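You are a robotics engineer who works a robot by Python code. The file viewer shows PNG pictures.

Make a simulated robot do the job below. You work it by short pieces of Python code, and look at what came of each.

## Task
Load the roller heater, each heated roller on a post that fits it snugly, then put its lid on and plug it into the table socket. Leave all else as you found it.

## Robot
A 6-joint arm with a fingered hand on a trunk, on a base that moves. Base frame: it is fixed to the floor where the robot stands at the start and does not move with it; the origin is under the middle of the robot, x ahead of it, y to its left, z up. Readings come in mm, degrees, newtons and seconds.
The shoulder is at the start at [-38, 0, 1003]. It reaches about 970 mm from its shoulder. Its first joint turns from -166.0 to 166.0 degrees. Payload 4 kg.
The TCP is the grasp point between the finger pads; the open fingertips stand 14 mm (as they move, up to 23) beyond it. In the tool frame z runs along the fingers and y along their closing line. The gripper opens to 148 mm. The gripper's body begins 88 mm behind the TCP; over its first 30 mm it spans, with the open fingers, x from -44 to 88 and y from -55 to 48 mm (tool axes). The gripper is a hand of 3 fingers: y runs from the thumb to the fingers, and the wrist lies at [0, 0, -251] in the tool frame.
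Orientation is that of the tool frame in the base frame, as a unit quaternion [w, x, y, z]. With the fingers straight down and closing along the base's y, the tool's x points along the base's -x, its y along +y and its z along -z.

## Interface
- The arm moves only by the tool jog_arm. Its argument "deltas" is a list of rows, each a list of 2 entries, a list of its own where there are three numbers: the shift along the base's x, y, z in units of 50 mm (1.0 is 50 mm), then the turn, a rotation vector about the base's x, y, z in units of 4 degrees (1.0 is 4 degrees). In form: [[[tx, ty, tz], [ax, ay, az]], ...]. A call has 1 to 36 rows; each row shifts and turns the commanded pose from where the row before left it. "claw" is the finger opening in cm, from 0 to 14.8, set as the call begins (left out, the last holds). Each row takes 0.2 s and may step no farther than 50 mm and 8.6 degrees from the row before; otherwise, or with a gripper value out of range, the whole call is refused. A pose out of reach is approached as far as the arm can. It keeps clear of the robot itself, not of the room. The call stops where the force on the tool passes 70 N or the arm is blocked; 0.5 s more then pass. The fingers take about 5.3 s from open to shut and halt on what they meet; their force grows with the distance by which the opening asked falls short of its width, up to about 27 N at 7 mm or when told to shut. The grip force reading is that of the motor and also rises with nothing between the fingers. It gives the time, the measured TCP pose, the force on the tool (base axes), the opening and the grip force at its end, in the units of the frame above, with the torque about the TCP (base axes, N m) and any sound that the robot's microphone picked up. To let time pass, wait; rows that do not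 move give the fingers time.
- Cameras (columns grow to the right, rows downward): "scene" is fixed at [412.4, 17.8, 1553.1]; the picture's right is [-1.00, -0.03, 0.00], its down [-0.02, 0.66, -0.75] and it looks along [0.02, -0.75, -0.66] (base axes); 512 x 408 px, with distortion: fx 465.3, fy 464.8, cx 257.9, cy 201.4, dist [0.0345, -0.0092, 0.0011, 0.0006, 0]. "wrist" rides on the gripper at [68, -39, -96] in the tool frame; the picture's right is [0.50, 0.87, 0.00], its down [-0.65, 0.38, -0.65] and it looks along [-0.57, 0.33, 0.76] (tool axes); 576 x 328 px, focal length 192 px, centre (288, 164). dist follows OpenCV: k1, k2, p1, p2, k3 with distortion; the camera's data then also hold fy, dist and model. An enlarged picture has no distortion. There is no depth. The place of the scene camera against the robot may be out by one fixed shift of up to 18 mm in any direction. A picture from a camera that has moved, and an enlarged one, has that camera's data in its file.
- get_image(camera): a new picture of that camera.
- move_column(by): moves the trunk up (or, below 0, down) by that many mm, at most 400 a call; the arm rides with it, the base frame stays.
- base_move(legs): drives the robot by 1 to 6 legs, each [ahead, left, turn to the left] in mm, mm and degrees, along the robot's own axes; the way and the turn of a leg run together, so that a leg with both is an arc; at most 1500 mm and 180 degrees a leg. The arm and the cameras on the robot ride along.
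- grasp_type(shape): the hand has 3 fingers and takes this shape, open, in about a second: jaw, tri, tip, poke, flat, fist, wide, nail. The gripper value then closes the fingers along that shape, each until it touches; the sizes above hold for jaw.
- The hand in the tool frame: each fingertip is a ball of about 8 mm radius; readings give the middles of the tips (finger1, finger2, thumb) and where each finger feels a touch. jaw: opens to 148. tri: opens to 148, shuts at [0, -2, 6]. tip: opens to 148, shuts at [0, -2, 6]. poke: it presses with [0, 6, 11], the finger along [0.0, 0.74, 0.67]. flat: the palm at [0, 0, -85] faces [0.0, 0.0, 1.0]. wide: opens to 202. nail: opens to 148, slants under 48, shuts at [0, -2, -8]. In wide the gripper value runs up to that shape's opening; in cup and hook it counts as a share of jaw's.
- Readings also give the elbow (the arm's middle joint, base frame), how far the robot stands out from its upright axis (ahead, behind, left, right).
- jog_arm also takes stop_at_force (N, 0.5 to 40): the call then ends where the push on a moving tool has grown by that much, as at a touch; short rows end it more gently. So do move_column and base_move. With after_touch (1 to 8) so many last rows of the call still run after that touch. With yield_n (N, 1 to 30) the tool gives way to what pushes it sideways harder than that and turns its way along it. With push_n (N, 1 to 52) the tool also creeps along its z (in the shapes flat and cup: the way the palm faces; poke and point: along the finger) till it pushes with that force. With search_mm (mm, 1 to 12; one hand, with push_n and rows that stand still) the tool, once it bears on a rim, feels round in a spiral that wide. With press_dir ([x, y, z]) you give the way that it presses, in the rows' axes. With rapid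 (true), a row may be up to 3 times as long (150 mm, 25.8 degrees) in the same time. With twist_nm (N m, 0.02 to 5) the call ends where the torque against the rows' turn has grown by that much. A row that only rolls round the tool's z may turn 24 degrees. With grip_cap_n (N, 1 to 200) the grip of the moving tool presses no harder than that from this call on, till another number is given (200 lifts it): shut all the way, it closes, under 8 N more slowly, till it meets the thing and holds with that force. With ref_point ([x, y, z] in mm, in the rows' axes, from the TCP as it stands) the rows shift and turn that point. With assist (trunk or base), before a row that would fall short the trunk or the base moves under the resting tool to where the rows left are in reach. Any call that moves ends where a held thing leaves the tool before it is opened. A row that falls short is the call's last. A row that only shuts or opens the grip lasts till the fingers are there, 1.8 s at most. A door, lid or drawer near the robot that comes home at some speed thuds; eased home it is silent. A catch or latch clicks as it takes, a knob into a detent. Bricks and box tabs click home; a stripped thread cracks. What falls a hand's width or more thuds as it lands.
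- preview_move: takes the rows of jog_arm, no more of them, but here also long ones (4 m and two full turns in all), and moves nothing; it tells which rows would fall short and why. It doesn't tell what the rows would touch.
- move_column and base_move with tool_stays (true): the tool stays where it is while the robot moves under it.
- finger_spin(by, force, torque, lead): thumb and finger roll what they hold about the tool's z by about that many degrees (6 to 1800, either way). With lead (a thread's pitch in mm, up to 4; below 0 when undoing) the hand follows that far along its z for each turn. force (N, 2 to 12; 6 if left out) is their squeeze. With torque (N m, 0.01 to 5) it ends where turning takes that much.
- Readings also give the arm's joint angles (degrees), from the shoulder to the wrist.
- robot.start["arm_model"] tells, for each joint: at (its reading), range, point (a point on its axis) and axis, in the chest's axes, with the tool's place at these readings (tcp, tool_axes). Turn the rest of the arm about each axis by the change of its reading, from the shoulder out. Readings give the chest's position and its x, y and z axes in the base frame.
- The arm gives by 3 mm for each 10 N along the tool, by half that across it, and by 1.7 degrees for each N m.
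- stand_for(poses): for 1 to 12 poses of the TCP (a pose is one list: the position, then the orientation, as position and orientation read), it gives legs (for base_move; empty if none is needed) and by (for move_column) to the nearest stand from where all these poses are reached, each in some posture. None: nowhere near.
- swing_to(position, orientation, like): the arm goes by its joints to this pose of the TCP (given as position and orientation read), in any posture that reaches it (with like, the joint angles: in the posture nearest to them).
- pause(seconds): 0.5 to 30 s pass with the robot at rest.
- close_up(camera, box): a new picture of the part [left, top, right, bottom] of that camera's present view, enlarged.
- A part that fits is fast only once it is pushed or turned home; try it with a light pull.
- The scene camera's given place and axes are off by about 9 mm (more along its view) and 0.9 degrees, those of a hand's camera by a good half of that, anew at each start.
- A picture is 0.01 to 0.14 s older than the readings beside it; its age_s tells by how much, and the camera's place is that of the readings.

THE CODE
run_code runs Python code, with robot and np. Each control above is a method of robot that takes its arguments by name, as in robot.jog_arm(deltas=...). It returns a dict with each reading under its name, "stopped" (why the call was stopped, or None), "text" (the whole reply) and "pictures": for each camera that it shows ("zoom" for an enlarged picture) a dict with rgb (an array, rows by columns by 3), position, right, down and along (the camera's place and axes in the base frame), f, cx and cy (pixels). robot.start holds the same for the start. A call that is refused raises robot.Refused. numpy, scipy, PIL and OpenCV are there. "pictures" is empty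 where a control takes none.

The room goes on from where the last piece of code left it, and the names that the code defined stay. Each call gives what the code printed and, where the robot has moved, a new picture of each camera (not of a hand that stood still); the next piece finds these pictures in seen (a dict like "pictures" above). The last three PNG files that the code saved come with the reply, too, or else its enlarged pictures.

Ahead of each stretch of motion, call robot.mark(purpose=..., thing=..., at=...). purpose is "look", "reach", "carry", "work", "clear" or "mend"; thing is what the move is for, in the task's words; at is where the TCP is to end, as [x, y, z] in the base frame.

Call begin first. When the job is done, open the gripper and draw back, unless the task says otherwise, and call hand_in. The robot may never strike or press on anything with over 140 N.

Request:
begin()

```text
The code runs in /workdir/runs/start0.
t: 0.0
position: [109.6, -486.5, 1026.7]
orientation: [0.0, 0.0, 1.0, 0.001]
ft_force: [0.5, 0.4, -0.1]
ft_torque: [0.0, 0.04, -0.02]
finger_gap: 148.2
gripper_force: 0.1
shape: jaw
fingertips: [[70.8, 40.6, 6.2], [-71.3, 41.4, 6.5], [0.2, -82.1, 6.9]]
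joint angles: [79.3, 17.8, 0.0, 86.2, 11.5, 74.2, -172.3]
elbow: [58.0, -146.9, 1337.0]
trunk travel left (down, up): [-152.0, 164.0]
robot x, y, heading: [-0.2, -1.2, -0.1]
stands out: [260.0, 315.0, 361.0, 578.0]
chest position: [-67.1, 1.1, 1007.9]
chest axes: [[0.9808, 0.0, -0.1952], [0.0, 1.0, 0.0], [0.1952, 0.0, 0.9808]]
at 0 s; pictures: scene, wrist
```

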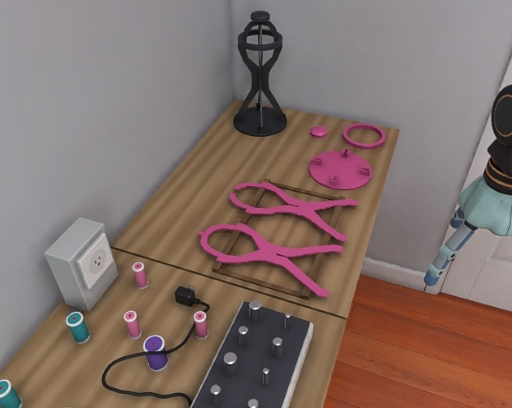

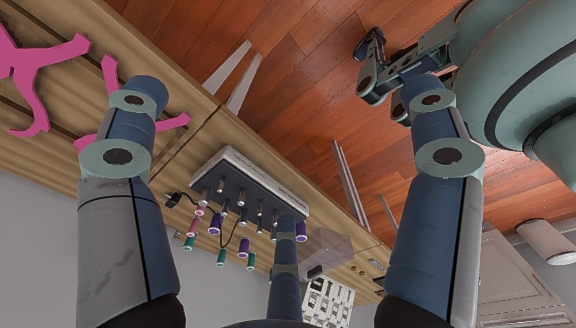

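```python
import json
s=robot.start
for k,v in s.items():
    if k not in('pictures','text'): print(k,v)
for c,p in s['pictures'].items():
    print(c,{k:v for k,v in p.items() if k!='rgb'})
from PIL import Image
a=robot.close_up(camera='scene',box=[0,200,260,408])
Image.fromarray(a['pictures']['zoom']['rgb']).save('a.png')
print({k:v for k,v in a['pictures']['zoom'].items() if k!='rgb'}, a['pictures']['zoom']['rgb'].shape)
a=robot.close_up(camera='scene',box=[170,280,330,408])
Image.fromarray(a['pictures']['zoom']['rgb']).save('b.png')
a=robot.close_up(camera='wrist',box=[150,130,400,328])
Image.fromarray(a['pictures']['zoom']['rgb']).save('c.png')
```

```text
stopped None
t 0.0
position [109.6, -486.5, 1026.7]
orientation [0.0, 0.0, 1.0, 0.001]
ft_force [0.5, 0.4, -0.1]
ft_torque [0.0, 0.04, -0.02]
finger_gap 148.2
gripper_force 0.1
shape jaw
fingertips [[70.8, 40.6, 6.2], [-71.3, 41.4, 6.5], [0.2, -82.1, 6.9]]
joint angles [79.3, 17.8, 0.0, 86.2, 11.5, 74.2, -172.3]
elbow [58.0, -146.9, 1337.0]
trunk travel left (down, up) [-152.0, 164.0]
robot x, y, heading [-0.2, -1.2, -0.1]
stands out [260.0, 315.0, 361.0, 578.0]
chest position [-67.1, 1.1, 1007.9]
chest axes [[0.9808, 0.0, -0.1952], [0.0, 1.0, 0.0], [0.1952, 0.0, 0.9808]]
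arm_model {'at': [79.34, 17.84, 0.0, 86.2, 11.53, 74.16, -172.32], 'range': [[-164.0, 164.0], [-84.0, 118.0], [0.0, 0.0], [2.0, 147.0], [-164.0, 164.0], [-115.0, 115.0], [-172.0, 172.0]], 'point': [[30.0, 0.0, -167.5], [30.0, 0.0, 0.0], [36.4, -33.8, 106.9], [57.9, -148.3, 344.8], [79.5, -262.8, 354.8], [121.7, -486.8, 297.8], [135.4, -486.8, 229.2]], 'axis': [[0.0, 0.0, -1.0], [0.9827, 0.185, 0.0], [0.0, 0.0, 0.0], [0.9827, 0.185, 0.0], [0.1795, -0.9534, -0.2425], [0.9719, 0.1336, 0.194], [0.1957, 0.0, -0.9807]], 'slides': [False, False, False, False, False, False, False], 'tcp': [170.7, -486.8, 52.0], 'tool_axes': [[-0.9807, 0.0, -0.1957], [0.0, 1.0, 0.0], [0.1957, 0.0, -0.9807]]}
scene {'position': array([ 412.4,   17.8, 1553.1]), 'right': array([-0.9995, -0.031 ,  0.    ]), 'down': array([-0.0203,  0.6556, -0.7549]), 'along': array([ 0.0234, -0.7545, -0.6559]), 'f': 465.3, 'cx': 257.9, 'cy': 201.4, 'fy': 464.8, 'dist': array([ 0.0345, -0.0092,  0.0011,  0.0006,  0.    ]), 'model': 'radial', 'age_s': 0.079}
wrist {'position': array([  42.6, -526.9, 1122. ]), 'right': array([-4.999e-01,  8.661e-01,  2.000e-04]), 'down': array([0.655 , 0.3778, 0.6544]), 'along': array([ 0.5666,  0.3274, -0.7561]), 'f': 191.7, 'cx': 288.0, 'cy': 164.0, 'age_s': 0.034}
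{'position': array([ 412.4,   17.8, 1553.1]), 'right': array([-0.9995, -0.031 ,  0.    ]), 'down': array([-0.0203,  0.6556, -0.7549]), 'along': array([ 0.0234, -0.7545, -0.6559]), 'f': 921.8, 'cx': 507.1, 'cy': 2.9, 'age_s': 0.079} (410, 512, 3)
at 0 s; pictures: a.png, b.png, c.png
```

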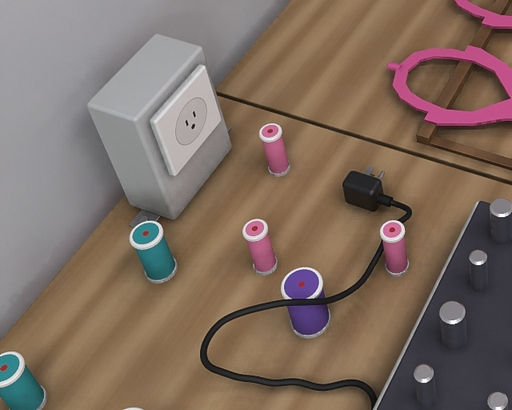

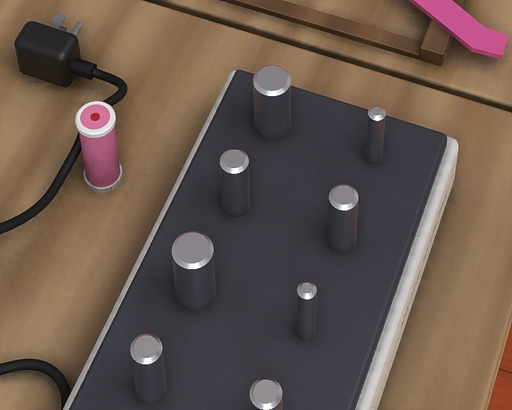

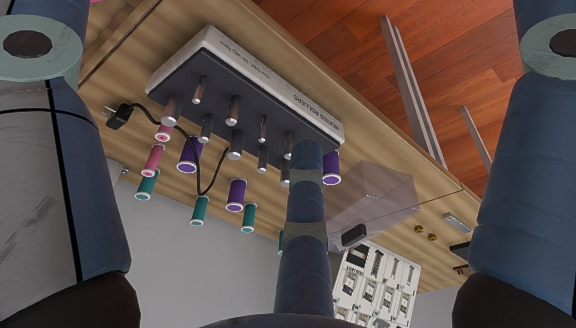

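```python
import cv2
from scipy.spatial.transform import Rotation as Rot
def ray(p,u,v):
    fx=p['f'];fy=p.get('fy',fx)
    if 'dist' in p and p['dist'] is not None:
        K=np.array([[fx,0,p['cx']],[0,fy,p['cy']],[0,0,1]])
        x,y=cv2.undistortPoints(np.array([[[u,v]]],float),K,np.array(p['dist'],float))[0,0]
    else: x=(u-p['cx'])/fx;y=(v-p['cy'])/fy
    d=x*np.array(p['right'])+y*np.array(p['down'])+np.array(p['along'])
    return np.array(p['position'],float),d/np.linalg.norm(d)
def onz(p,u,v,z):
    o,d=ray(p,u,v);return o+d*(z-o[2])/d[2]
def proj(p,X):
    X=np.array(X,float)-p['position'];z=X@p['along'];x=X@p['right']/z;y=X@p['down']/z
    if 'dist' in p and p['dist'] is not None:
        k1,k2,p1,p2,k3=p['dist'];r2=x*x+y*y;k=1+k1*r2+k2*r2*r2
        x,y=x*k+2*p1*x*y+p2*(r2+2*x*x),y*k+p1*(r2+2*y*y)+2*p2*x*y
    return np.stack([p['cx']+p['f']*x,p['cy']+p.get('fy',p['f'])*y],-1)
def tri(*obs):
    A=np.zeros((3,3));b=np.zeros(3);rs=[]
    for p,u,v in obs:
        o,d=ray(p,u,v);M=np.eye(3)-np.outer(d,d);A+=M;b+=M@o;rs.append((o,M))
    X=np.linalg.solve(A,b)
    return X.round(1),[round(float(np.linalg.norm(M@(X-o))),1) for o,M in rs]
def zoom(cam,box,name=None,sc=2):
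    p=robot.close_up(camera=cam,box=[int(b) for b in box])['pictures']['zoom']
    if sc!=1:
        q=dict(p);q['rgb']=cv2.resize(p['rgb'],None,fx=sc,fy=sc,interpolation=cv2.INTER_CUBIC)
        q['f']=p['f']*sc;q['cx']=(p['cx']+.5)*sc-.5;q['cy']=(p['cy']+.5)*sc-.5
        p=q
    if name: Image.fromarray(p['rgb']).save(name)
    return p
W0=zoom('wrist',[155,165,305,275],'a.png')
W0b=zoom('wrist',[260,190,400,328],'b.png')
S0=zoom('scene',[0,200,330,408],'c.png')
for p in(W0,W0b,S0):print(p['rgb'].shape,p['f'],p['cx'],p['cy'])
```

```text
(656, 1152, 3) 1143.2 922.3 -5.5
(656, 1152, 3) 911.4 376.9 -123.1
(820, 1024, 3) 1453.8 799.3 172.3
at 0 s; pictures: a.png, b.png, c.png
```

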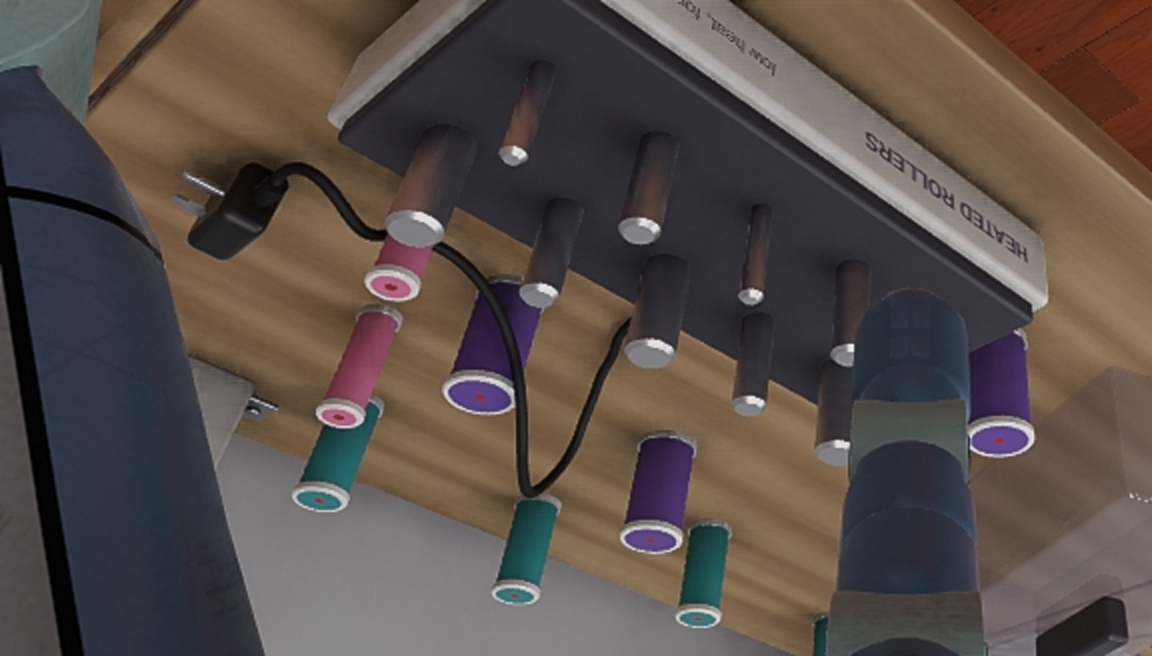

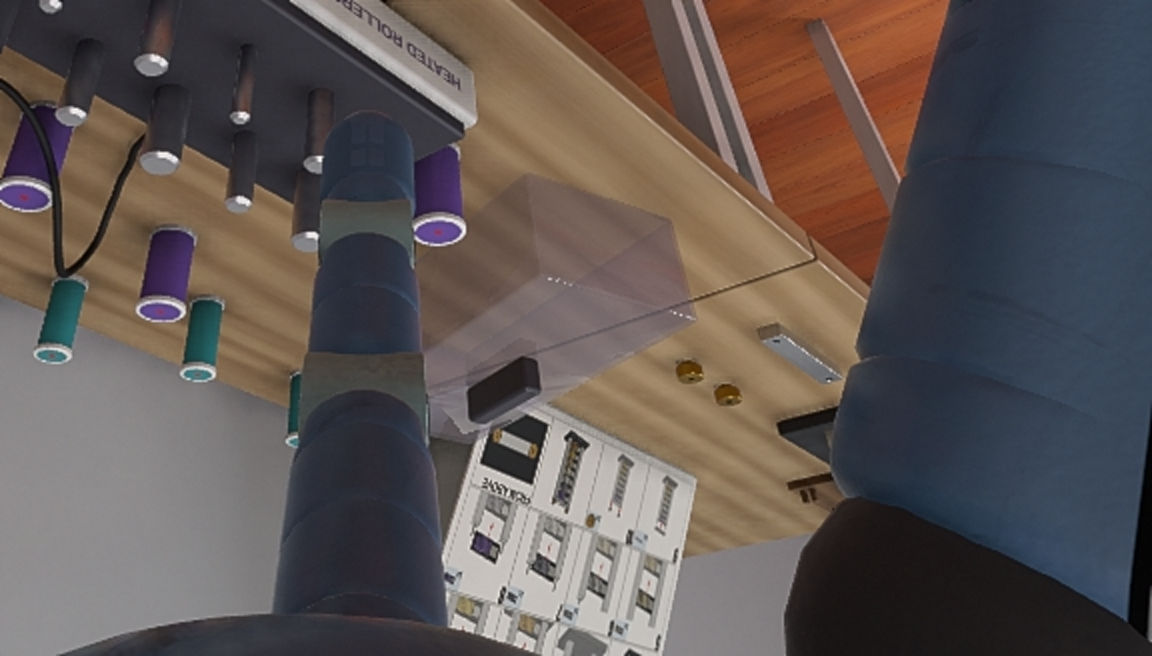

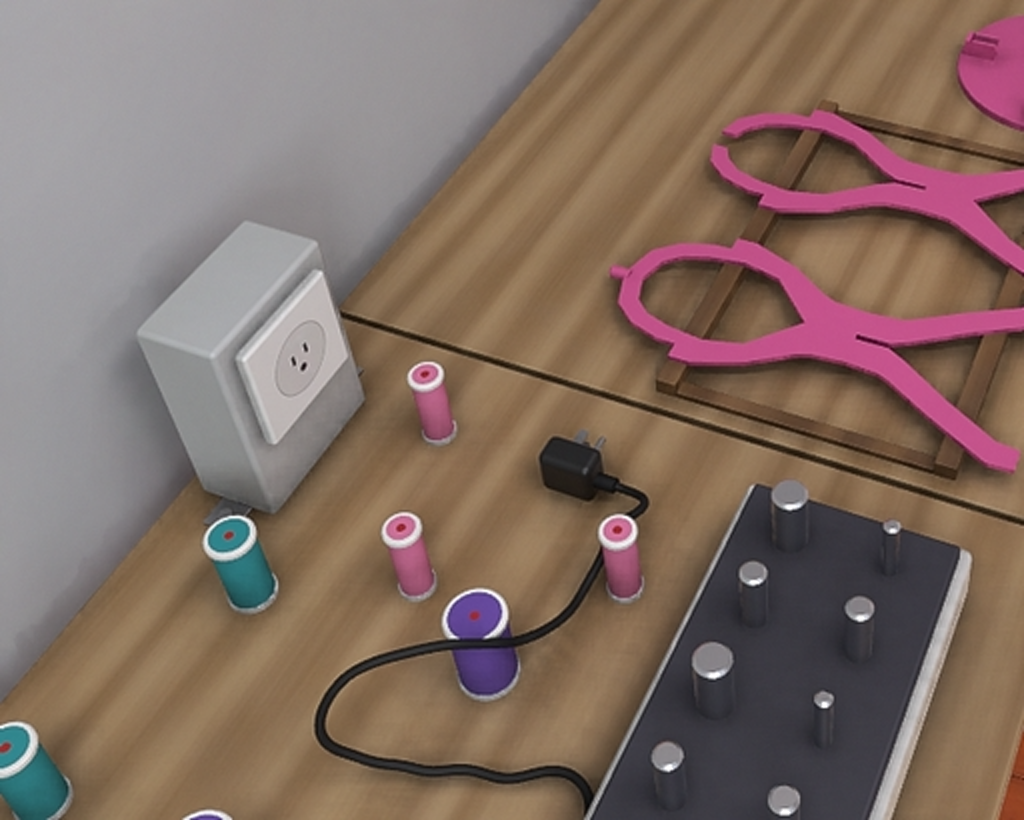

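```python
C={'big1':((789,494),(414,231)),'sm1':((892,526),(513,157)),'med1':((753,572),(539,296)),'med2':((860,608),(638,232)),'big2':((712,659),(650,354)),'sm2':((824,699),(751,298)),'med3':((667,756),(749,407)),'med4':((784,800),(847,356)),
'pinkA':((618,529),(391,287)),'pinkB':((401,527),(339,417)),'tealA':((229,535),(319,500)),'purA':((474,615),(479,397)),'tealB':((5,747),(515,595)),'cordapex':((320,725),(532,491)),'deckcorner':((756,486),(340,137)),'pinkBbase':((417,583),(379,318)),'relief':((615,485),(281,176))}
for k,(a,b) in C.items(): print(k,tri((S0,*a),(W0,*b)))
zoom('wrist',[215,140,315,200],'a.png')
im=Image.open('a.png').rotate(180);im.save('a.png')
Sp=zoom('scene',[160,275,225,327],'b.png')
Ss=zoom('scene',[35,212,155,320],'c.png')
```

```text
big1 (array([ 437.9, -512.1,  849.9]), [8.1, 8.1])
sm1 (array([ 378.1, -491.9,  849.4]), [8.5, 8.5])
med1 (array([ 456.6, -458.1,  849.2]), [8.0, 8.0])
med2 (array([ 397.2, -437.7,  848.7]), [8.8, 8.8])
big2 (array([ 475.9, -403.5,  848.5]), [7.8, 7.8])
sm2 (array([ 416.3, -382.6,  848.4]), [8.4, 8.4])
med3 (array([ 495. , -348.5,  848.5]), [7.8, 7.8])
med4 (array([ 435.7, -328.3,  847.8]), [8.6, 8.6])
pinkA (array([ 541.9, -510.3,  811.9]), [7.4, 7.4])
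pinkB (array([ 673.9, -507.1,  811.7]), [6.7, 6.7])
tealA (array([ 776.7, -497.9,  811.4]), [6.2, 6.2])
purA (array([ 618.1, -448.9,  811.2]), [7.2, 7.2])
tealB (array([ 853.4, -360.4,  810.7]), [5.9, 5.9])
cordapex (array([ 693.9, -388.9,  809.7]), [16.0, 16.0])
deckcorner (array([ 460.3, -552.1,  803.1]), [8.0, 8.0])
pinkBbase (array([ 674.8, -507.3,  751.7]), [6.9, 6.9])
relief (array([ 555.3, -575.9,  765.4]), [5.9, 5.9])
at 0 s; pictures: a.png, b.png, c.png
```

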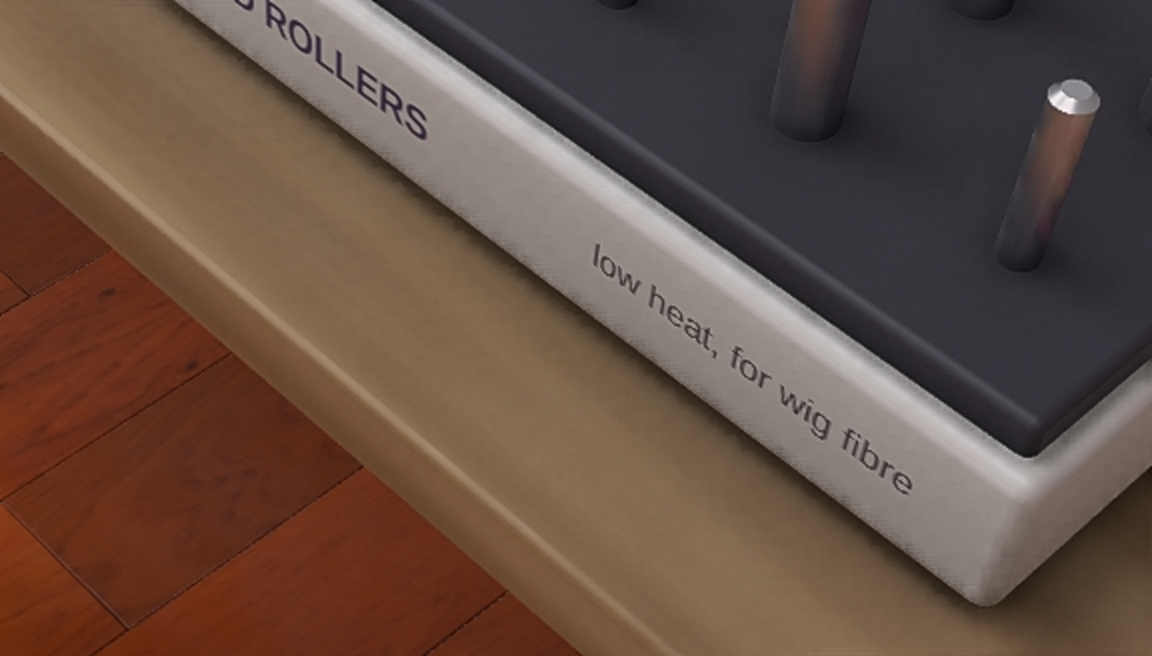

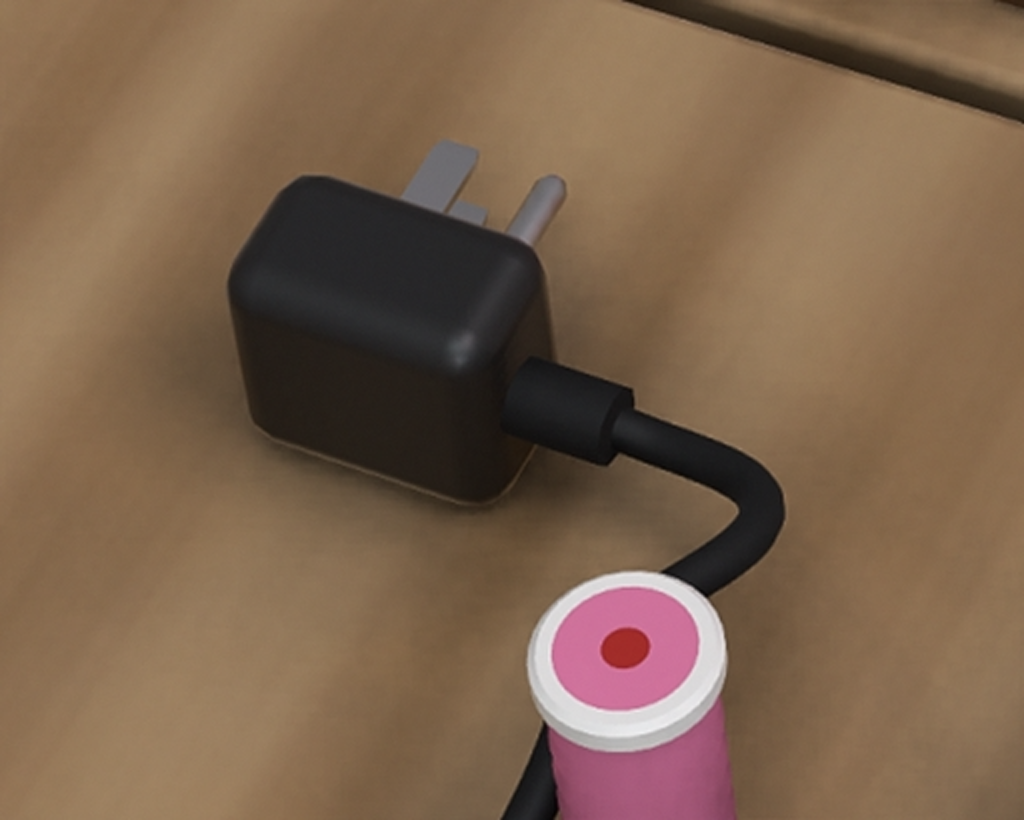

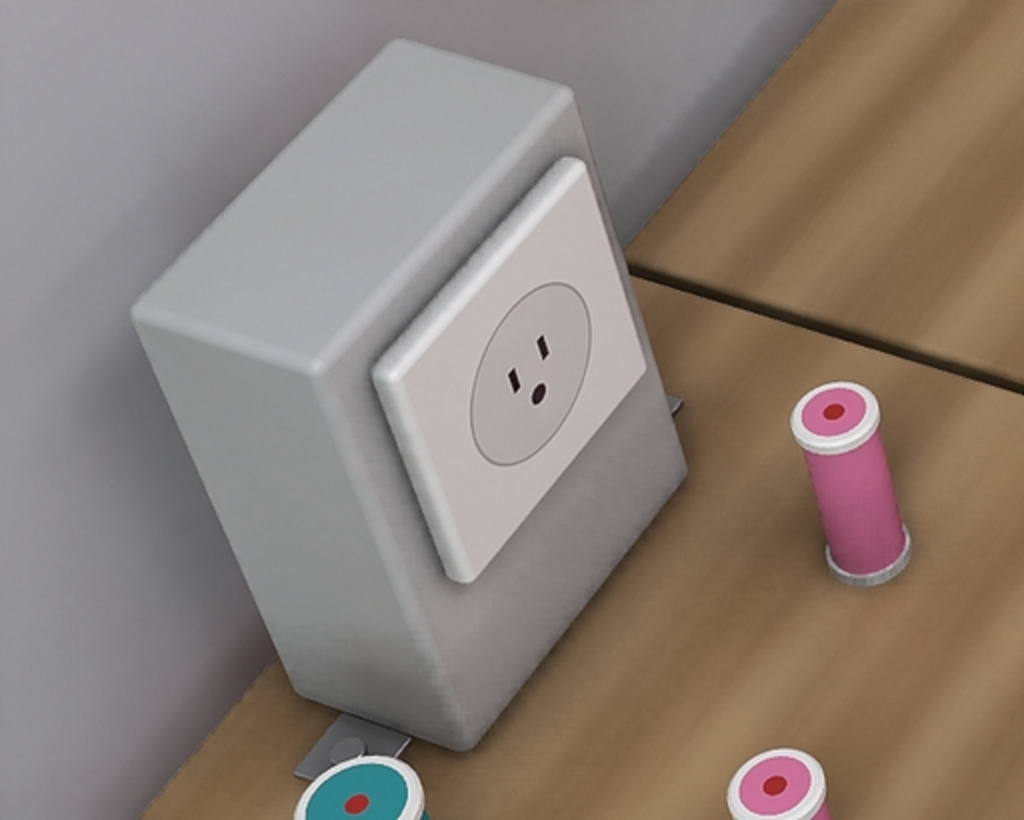

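```python
th=np.arctan2(495-437.9,512.1-348.5);print(np.degrees(th))
ex=np.array([np.cos(th),-np.sin(th),0]);ey=np.array([np.sin(th),np.cos(th),0]);ez=np.array([0,0,1.])
TB=np.stack([ex,ey,ez],1)
def T(X):return (TB.T@np.array(X,float)).round(1)
def B(*x):
    if len(x)==1:x=x[0]
    return TB@np.array(x,float)
for k,(a,b) in C.items(): print(k,T(tri((S0,*a),(W0,*b))[0]))
for k,(p,u,v,z) in {'pinkC':(S0,425,374,811),'purB':(W0,651,540,811),'tealC':(W0,698,617,811),'purC':(W0,1000,440,811),'tealD':(W0b,300,440,811),
 'edge1':(W0b,815,258,750),'edge2':(W0b,505,0,750),'lid1':(W0b,528,174,750),'lid2':(W0b,670,220,750),'sockbase1':(S0,272,512,750),'sockbase2':(S0,364,402,750),'back':(S0,342,315,750),'knob':(W0b,505,400,890)}.items():
    print(k,T(onz(p,u,v,z)))
print('edge',T(onz(s['pictures']['scene'],347,318,750)))
def Q(R):
    q=Rot.from_matrix(R).as_quat();return [float(q[3]),float(q[0]),float(q[1]),float(q[2])]
def RM(q):return Rot.from_quat([q[1],q[2],q[3],q[0]]).as_matrix()
def Rdown(yaw,tilt=0,tdir=0):
    # yaw: direction of tool y in table frame (deg from x'); tilt: tool z leans toward tdir
    a=np.radians(yaw);y=np.array([np.cos(a),np.sin(a),0]);z=np.array([0,0,-1.]);R=np.stack([np.cross(y,z),y,z],1)
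    d=np.array([np.cos(np.radians(tdir)),np.sin(np.radians(tdir)),0])
    return TB@Rot.from_rotvec(np.cross(z,d)*np.radians(tilt)).as_matrix()@R
for pts in ([[924,-60,800]],[[897,-214,800]],[[924,-60,800],[897,-214,800],[519,-340,900],[519,-100,900]],[[800,-250,800]]):
    r=robot.stand_for(poses=[list(B(p))+Q(Rdown(0)) for p in pts]);print(pts,r['text'])
```

```text
19.240111189632778
big1 [ 582.2 -339.2  849.9]
sm1 [ 519.1 -339.8  849.4]
med1 [ 582.1 -282.1  849.2]
med2 [ 519.2 -282.4  848.7]
big2 [ 582.3 -224.1  848.5]
sm2 [ 519.1 -224.   848.4]
med3 [ 582.2 -165.9  848.5]
med4 [ 519.5 -166.4  847.8]
pinkA [ 679.8 -303.2  811.9]
pinkB [ 803.4 -256.7  811.7]
tealA [ 897.4 -214.1  811.4]
purA [ 731.5 -220.1  811.2]
tealB [924.5 -59.1 810.7]
cordapex [ 783.3 -138.5  809.7]
deckcorner [ 616.5 -369.6  803.1]
pinkBbase [ 804.3 -256.6  751.7]
relief [ 714.1 -360.7  765.4]
pinkC [ 850.3 -361.8  811. ]
purB [804.1 -53.2 811. ]
tealC [870.9  45.1 811. ]
purC [566.4  -9.7 811. ]
tealD [917.6 218.9 811. ]
edge1 [421.7 325.6 750. ]
edge2 [ 429.6 -113.   750. ]
lid1 [530.9  58.5 750. ]
lid2 [483.5 189.  750. ]
sockbase1 [ 918.4 -263.7  750. ]
sockbase2 [ 915.  -365.9  750. ]
back [ 979.  -432.3  750. ]
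knob [582.2  75.2 890. ]
edge [ 415.9 -437.1  750. ]
[[924, -60, 800]] legs: [[375.0, -150.0, 0.0]]
by: -100.0
[[897, -214, 800]] legs: [[300.0, -225.0, 0.0]]
by: 0.0
[[924, -60, 800], [897, -214, 800], [519, -340, 900], [519, -100, 900]] legs: [[375.0, -150.0, 0.0], [0.0, 0.0, -15.0]]
by: -100.0
[[800, -250, 800]] legs: [[225.0, -225.0, 0.0]]
by: 0.0
at 0 s; pictures: scene, wrist
```

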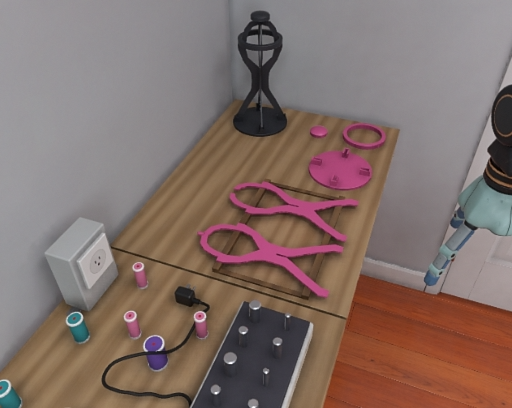

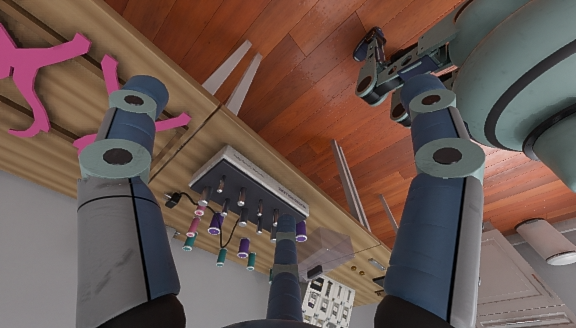

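```python
cur=s
def prev(P,R):
    p0=np.array(cur['position']);R0=RM(cur['orientation'])
    d=(np.array(P)-p0)/50;a=np.degrees(Rot.from_matrix(R@R0.T).as_rotvec())/4
    return robot.preview_move(deltas=[[list(map(float,d)),list(map(float,a))]])
Rf=TB.T@Rdown(0)
for x in (300,550,600,650,700,760):
    print(x,prev([x,0,800],Rf)['text'])
zoom('wrist',[300,0,576,200],'a.png')
zoom('wrist',[130,0,430,260],'b.png');
```

```text
300 every row is in reach
fingertips at the last pose, as now bent (base frame): [[342.0, 71.0, 794.0], [342.0, -71.0, 794.0], [219.0, 0.0, 794.0]]
550 every row is in reach
fingertips at the last pose, as now bent (base frame): [[592.0, 71.0, 794.0], [592.0, -71.0, 794.0], [469.0, 0.0, 794.0]]
600 every row is in reach
fingertips at the last pose, as now bent (base frame): [[642.0, 71.0, 794.0], [642.0, -71.0, 794.0], [519.0, 0.0, 794.0]]
650 every row is in reach
fingertips at the last pose, as now bent (base frame): [[692.0, 71.0, 794.0], [692.0, -71.0, 794.0], [569.0, 0.0, 794.0]]
700 would fall short: row 1 (row 1: the arm is stretched; short by 20.0 mm and 2.0 degrees; the last pose is in reach with the trunk moved by 150.0 mm; with assist the robot looks for a place from which the rows are in reach)
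fingertips at the last pose, as now bent (base frame): [[742.0, 71.0, 794.0], [742.0, -71.0, 794.0], [619.0, 0.0, 794.0]]
760 would fall short: row 1 (row 1: the arm is stretched; short by 103.0 mm and 11.0 degrees; no clear posture reaches the last pose from here; it does with the base 200.0 mm ahead and 0.0 to the left; with assist the robot looks for a place from which the rows are in reach)
fingertips at the last pose, as now bent (base frame): [[802.0, 71.0, 794.0], [802.0, -71.0, 794.0], [679.0, 0.0, 794.0]]
at 0 s; pictures: scene, wrist, a.png, b.png
```

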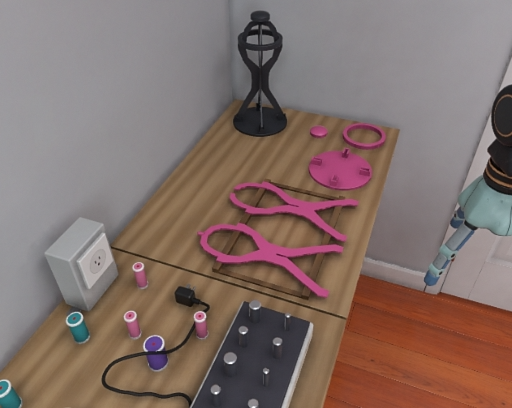

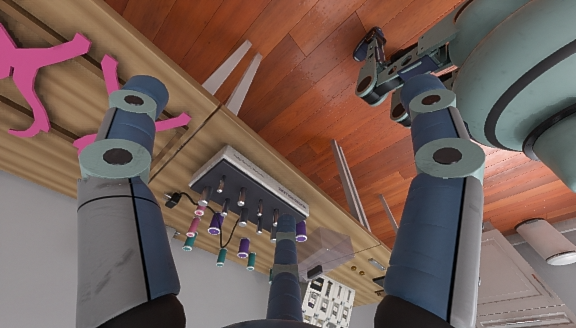

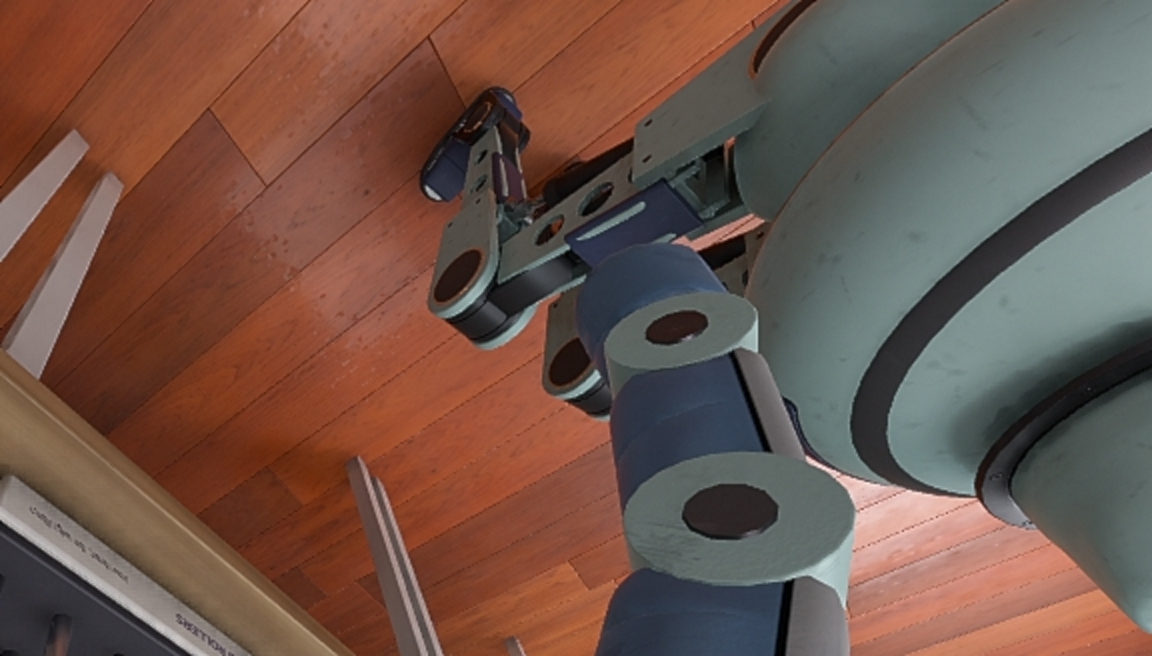

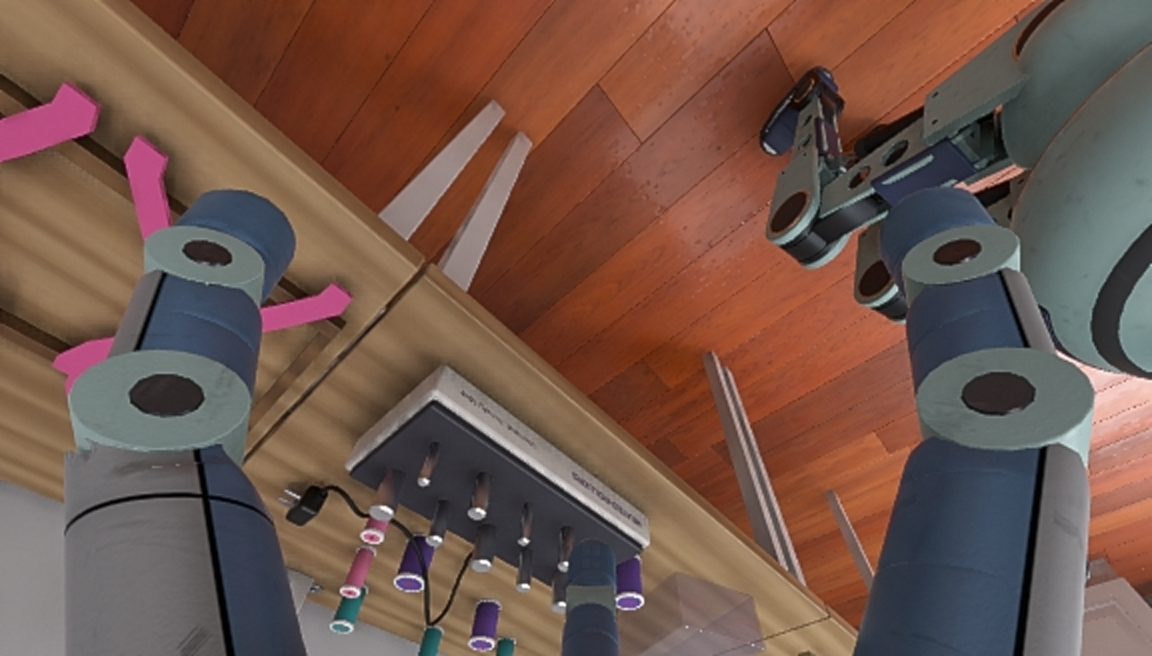

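```python
Wb=zoom('wrist',[300,0,576,200])
def ony(p,u,v,y):
    o,d=ray(p,u,v);return (o+d*(y-o[1])/d[1]).round()
for uv in [(748,310),(760,380),(800,440),(900,490),(770,220),(850,110),(1000,5)]:
    print(uv,[ony(Wb,*uv,y) for y in(-150,-100,-50,0,50)])
print('knee',[ony(Wb,430,305,y) for y in(-200,-160,-130,-100)])
print('knee2',[ony(Wb,545,385,y) for y in(60,100,130)])
print('foot',onz(Wb,430,198,0),onz(Wb,500,90,0))
print('legs',[T(onz(Wb,*uv,0)) for uv in[(82,135),(115,178),(355,460)]])
zoom('scene',[400,60,512,300],'a.png');
print(proj(s['pictures']['scene'],[[100,0,900],[100,-200,750],[200,-200,400]]))
```

```text
(748, 310) [array([   2., -150.,  721.]), array([  -3., -100.,  668.]), array([ -9., -50., 615.]), array([-14.,   0., 561.]), array([-20.,  50., 508.])]
(760, 380) [array([  28., -150.,  772.]), array([  27., -100.,  726.]), array([ 25., -50., 680.]), array([ 23.,   0., 633.]), array([ 21.,  50., 587.])]
(800, 440) [array([  40., -150.,  823.]), array([  40., -100.,  784.]), array([ 40., -50., 744.]), array([ 39.,   0., 705.]), array([ 39.,  50., 665.])]
(900, 490) [array([  32., -150.,  879.]), array([  31., -100.,  847.]), array([ 30., -50., 815.]), array([ 28.,   0., 783.]), array([ 27.,  50., 750.])]
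(770, 220) [array([ -45., -150.,  672.]), array([ -57., -100.,  612.]), array([-68., -50., 552.]), array([-80.,   0., 493.]), array([-92.,  50., 433.])]
(850, 110) [array([-112., -150.,  647.]), array([-132., -100.,  584.]), array([-152.,  -50.,  521.]), array([-173.,    0.,  458.]), array([-193.,   50.,  396.])]
(1000, 5) [array([-170., -150.,  672.]), array([-198., -100.,  612.]), array([-226.,  -50.,  552.]), array([-254.,    0.,  493.]), array([-283.,   50.,  433.])]
knee [array([ 140., -200.,  460.]), array([ 152., -160.,  379.]), array([ 161., -130.,  318.]), array([ 170., -100.,  257.])]
knee2 [array([159.,  60., 354.]), array([167., 100., 301.]), array([173., 130., 262.])]
foot [ 78.31104841 -93.68225819   0.        ] [-7.92642500e+01 -1.04566312e+02  2.27373675e-13]
legs [array([ 463.6, -485.6,    0. ]), array([ 467.5, -412.9,    0. ]), array([465.9, 289.5,   0. ])]
[[605.29610921 742.59875961]
 [479.83048128 527.97420999]
 [371.80697957 581.34754212]]
at 0 s; pictures: a.png
```

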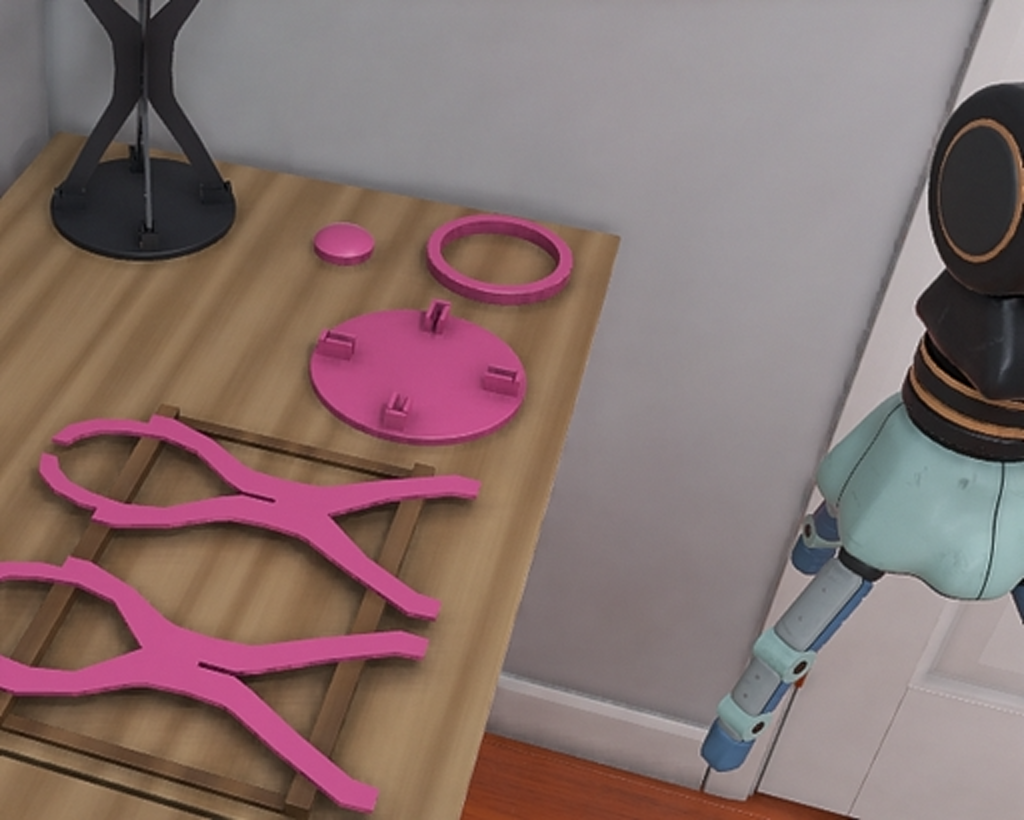

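```python
for yaw in (0,-120,120,60):
  for P in ([229,-48,835],[229,-48,930],[229,-279,835],[276,50,790],[628,279,795],[634,0,930],[560,-302,930]):
    print(yaw,P,prev(P,TB.T@Rdown(yaw))['text'].split('\n')[0][:230])
```

```text
0 [229, -48, 835] every row is in reach
0 [229, -48, 930] every row is in reach
0 [229, -279, 835] every row is in reach
0 [276, 50, 790] every row is in reach
0 [628, 279, 795] every row is in reach
0 [634, 0, 930] every row is in reach
0 [560, -302, 930] every row is in reach
-120 [229, -48, 835] would fall short: row 1 (row 1: joint 6 at its end (1 is at the shoulder); short by 489.0 mm and 150.0 degrees; another posture of the arm reaches the last pose; with assist the robot looks for a place from which the rows are in r
-120 [229, -48, 930] would fall short: row 1 (row 1: joint 6 at its end (1 is at the shoulder); short by 461.0 mm and 150.0 degrees; another posture of the arm reaches the last pose; with assist the robot looks for a place from which the rows are in r
-120 [229, -279, 835] would fall short: row 1 (row 1: joint 6 at its end (1 is at the shoulder); short by 304.0 mm and 150.0 degrees; another posture of the arm reaches the last pose; with assist the robot looks for a place from which the rows are in r
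-120 [276, 50, 790] would fall short: row 1 (row 1: joint 6 at its end (1 is at the shoulder); short by 605.0 mm and 150.0 degrees; another posture of the arm reaches the last pose; with assist the robot looks for a place from which the rows are in r
-120 [628, 279, 795] would fall short: row 1 (row 1: joint 6 at its end (1 is at the shoulder); short by 940.0 mm and 149.0 degrees; another posture of the arm reaches the last pose; with assist the robot looks for a place from which the rows are in r
-120 [634, 0, 930] would fall short: row 1 (row 1: joint 6 at its end (1 is at the shoulder); short by 711.0 mm and 149.0 degrees; another posture of the arm reaches the last pose; with assist the robot looks for a place from which the rows are in r
-120 [560, -302, 930] would fall short: row 1 (row 1: joint 6 at its end (1 is at the shoulder); short by 491.0 mm and 149.0 degrees; another posture of the arm reaches the last pose; with assist the robot looks for a place from which the rows are in r
120 [229, -48, 835] every row is in reach
120 [229, -48, 930] every row is in reach
120 [229, -279, 835] would fall short: row 1 (row 1: joint 6 at its end (1 is at the shoulder); short by 273.0 mm and 28.0 degrees; the last pose is in reach with the trunk moved by 50.0 mm; with assist the robot looks for a place from which the rows 
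120 [276, 50, 790] every row is in reach
120 [628, 279, 795] every row is in reach
120 [634, 0, 930] every row is in reach
120 [560, -302, 930] every row is in reach
60 [229, -48, 835] every row is in reach
60 [229, -48, 930] every row is in reach
60 [229, -279, 835] every row is in reach
60 [276, 50, 790] every row is in reach
60 [628, 279, 795] every row is in reach
60 [634, 0, 930] every row is in reach
60 [560, -302, 930] every row is in reach
at 0 s; pictures: scene, wrist
```

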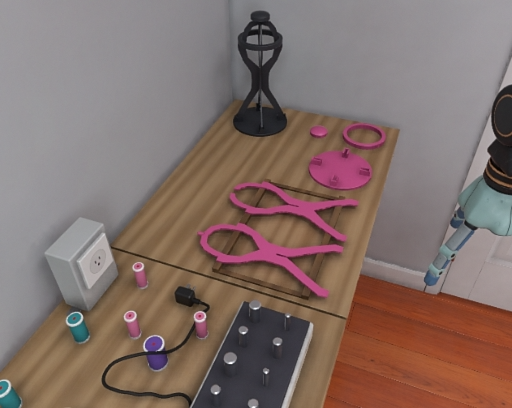

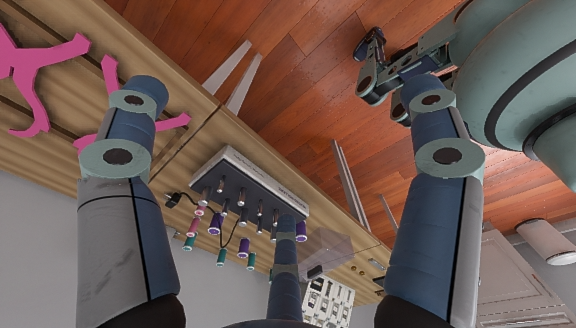

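```python
def show(r,full=False):
    global cur
    cur=r
    R=TB.T@RM(r['orientation'])
    print('t',r['t'],'stop',r['stopped'],'T',T(r['position']),'yaw',round(np.degrees(np.arctan2(R[1,1],R[0,1])),1),'z',R[:,2].round(3),'F',T(r['ft_force']),'M',(TB.T@r['ft_torque']).round(2),'gap',r['finger_gap'],'gf',r['gripper_force'])
    print('   tips',r.get('fingertips'),'J',r['joint angles'],{k:v for k,v in r.items() if k not in s and k!='pictures'})
    if full:print(r['text'])
    return r
def leg_to(xt,yt,hd):
    x,y,h=cur['robot x, y, heading'];d=B(xt,yt,0)[:2]-[x,y];dt=np.radians(hd-h);a=-(np.radians(h)+dt/2)
    v=np.array([[np.cos(a),-np.sin(a)],[np.sin(a),np.cos(a)]])@d/np.sinc(dt/2/np.pi)
    return [float(v[0]),float(v[1]),float(hd-h)]
def mark(p,t,at):robot.mark(purpose=p,thing=t,at=[float(round(x,1)) for x in B(at)])
l=leg_to(285,-60,-19.2);print(l)
mark('reach','heated rollers',[395,-546,1027])
r=show(robot.base_move(legs=[l]),True)
print(T(list(r['robot x, y, heading'][:2])+[0]))
```

```text
[272.27614378463653, -105.91527442784687, -19.099999999999998]
t 2.3 stop None T [ 396.2 -542.5 1026.6] yaw 90.4 z [ 0.002  0.    -1.   ] F [ 0.  -0.3  0.8] M [0.04 0.01 0.04] gap 148.2 gf 0.0
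   tips [[70.8, 40.6, 6.2], [-71.3, 41.4, 6.5], [0.2, -82.1, 6.9]] J [79.3, 17.8, 0.0, 86.2, 11.5, 74.2, -172.3] {}
t: 2.3
position: [195.3, -642.8, 1026.6]
orientation: [0.001, 0.164, 0.986, 0.0]
ft_force: [-0.1, -0.3, 0.8]
ft_torque: [0.04, 0.0, 0.04]
finger_gap: 148.2
gripper_force: 0.0
shape: jaw
fingertips: [[70.8, 40.6, 6.2], [-71.3, 41.4, 6.5], [0.2, -82.1, 6.9]]
joint angles: [79.3, 17.8, 0.0, 86.2, 11.5, 74.2, -172.3]
elbow: [256.3, -304.3, 1335.6]
trunk travel left (down, up): [-152.0, 164.0]
robot x, y, heading: [252.7, -146.2, -19.0]
stands out: [260.0, 315.0, 361.0, 578.0]
chest position: [185.5, -124.7, 1008.9]
chest axes: [[0.9276, -0.3184, -0.1955], [0.3247, 0.9458, 0.0], [0.1849, -0.0634, 0.9807]]
[286.8 -54.8   0. ]
at 2 s; pictures: scene, wrist
```

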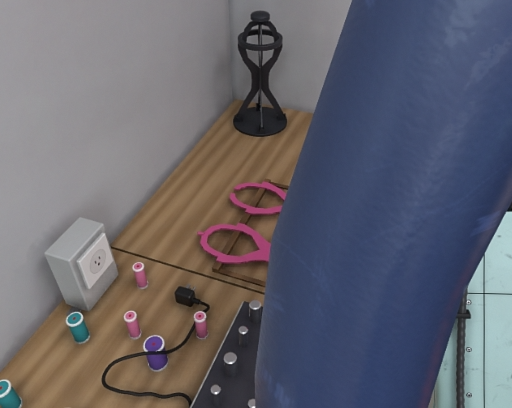

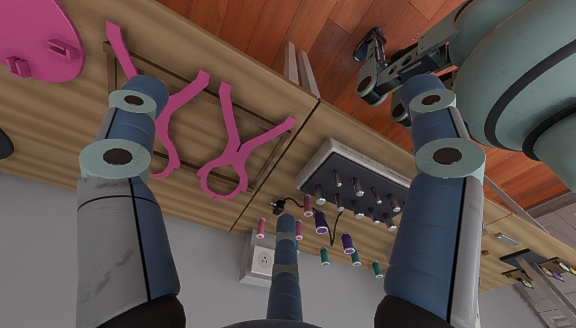

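```python
import time
def hires(cam='wrist',k=4):
    b=robot.get_image(camera=cam)['pictures'][cam];H,W=b['rgb'].shape[:2]
    f=b['f']*k;cx=b['cx']*k;cy=b['cy']*k
    out=np.zeros((H*k,W*k,3),np.uint8)
    for i in range(k):
        for j in range(k):
            z=robot.close_up(camera=cam,box=[W*j//k,H*i//k,W*(j+1)//k,H*(i+1)//k])['pictures']['zoom']
            a=f/z['f'];M=np.array([[a,0,cx-a*z['cx']+.5*a-.5],[0,a,cy-a*z['cy']+.5*a-.5]])
            w=cv2.warpAffine(z['rgb'],M,(W*k,H*k),flags=cv2.INTER_LINEAR,borderMode=cv2.BORDER_REPLICATE)
            m=cv2.warpAffine(np.ones(z['rgb'].shape[:2],np.uint8),M,(W*k,H*k),flags=cv2.INTER_NEAREST)>0
            out[m]=w[m]
    return dict(rgb=out,f=f,cx=cx-.5,cy=cy-.5,position=z['position'],right=z['right'],down=z['down'],along=z['along'],tcp=np.array(cur['position']),R=RM(cur['orientation']))
def virt(p,Xt,span,size=(1100,800),name=None,up=None):
    # upright virtual view aimed at table point Xt
    d=B(Xt)-p['position'];D=np.linalg.norm(d);al=d/D
    upv=ez if up is None else B(up)
    rt=np.cross(al,upv);rt/=np.linalg.norm(rt);dn=np.cross(al,rt)
    q=dict(p);q.update(f=size[0]*D/span,cx=size[0]/2,cy=size[1]/2,right=rt,down=dn,along=al)
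    K=lambda a:np.array([[a['f'],0,a['cx']],[0,a['f'],a['cy']],[0,0,1]]);A=lambda a:np.stack([a['right'],a['down'],a['along']])
    Hm=K(p)@A(p)@A(q).T@np.linalg.inv(K(q))
    q['rgb']=cv2.warpPerspective(p['rgb'],Hm,size,flags=cv2.INTER_CUBIC|cv2.WARP_INVERSE_MAP)
    if name:Image.fromarray(q['rgb']).save(name)
    return q
t0=time.time();H1=hires();print(time.time()-t0)
V1=virt(H1,[750,-200,790],650,name='a.png')
V1s=virt(H1,[850,-330,810],260,name='b.png')
```

```text
12.470601797103882
at 2 s; pictures: a.png, b.png
```

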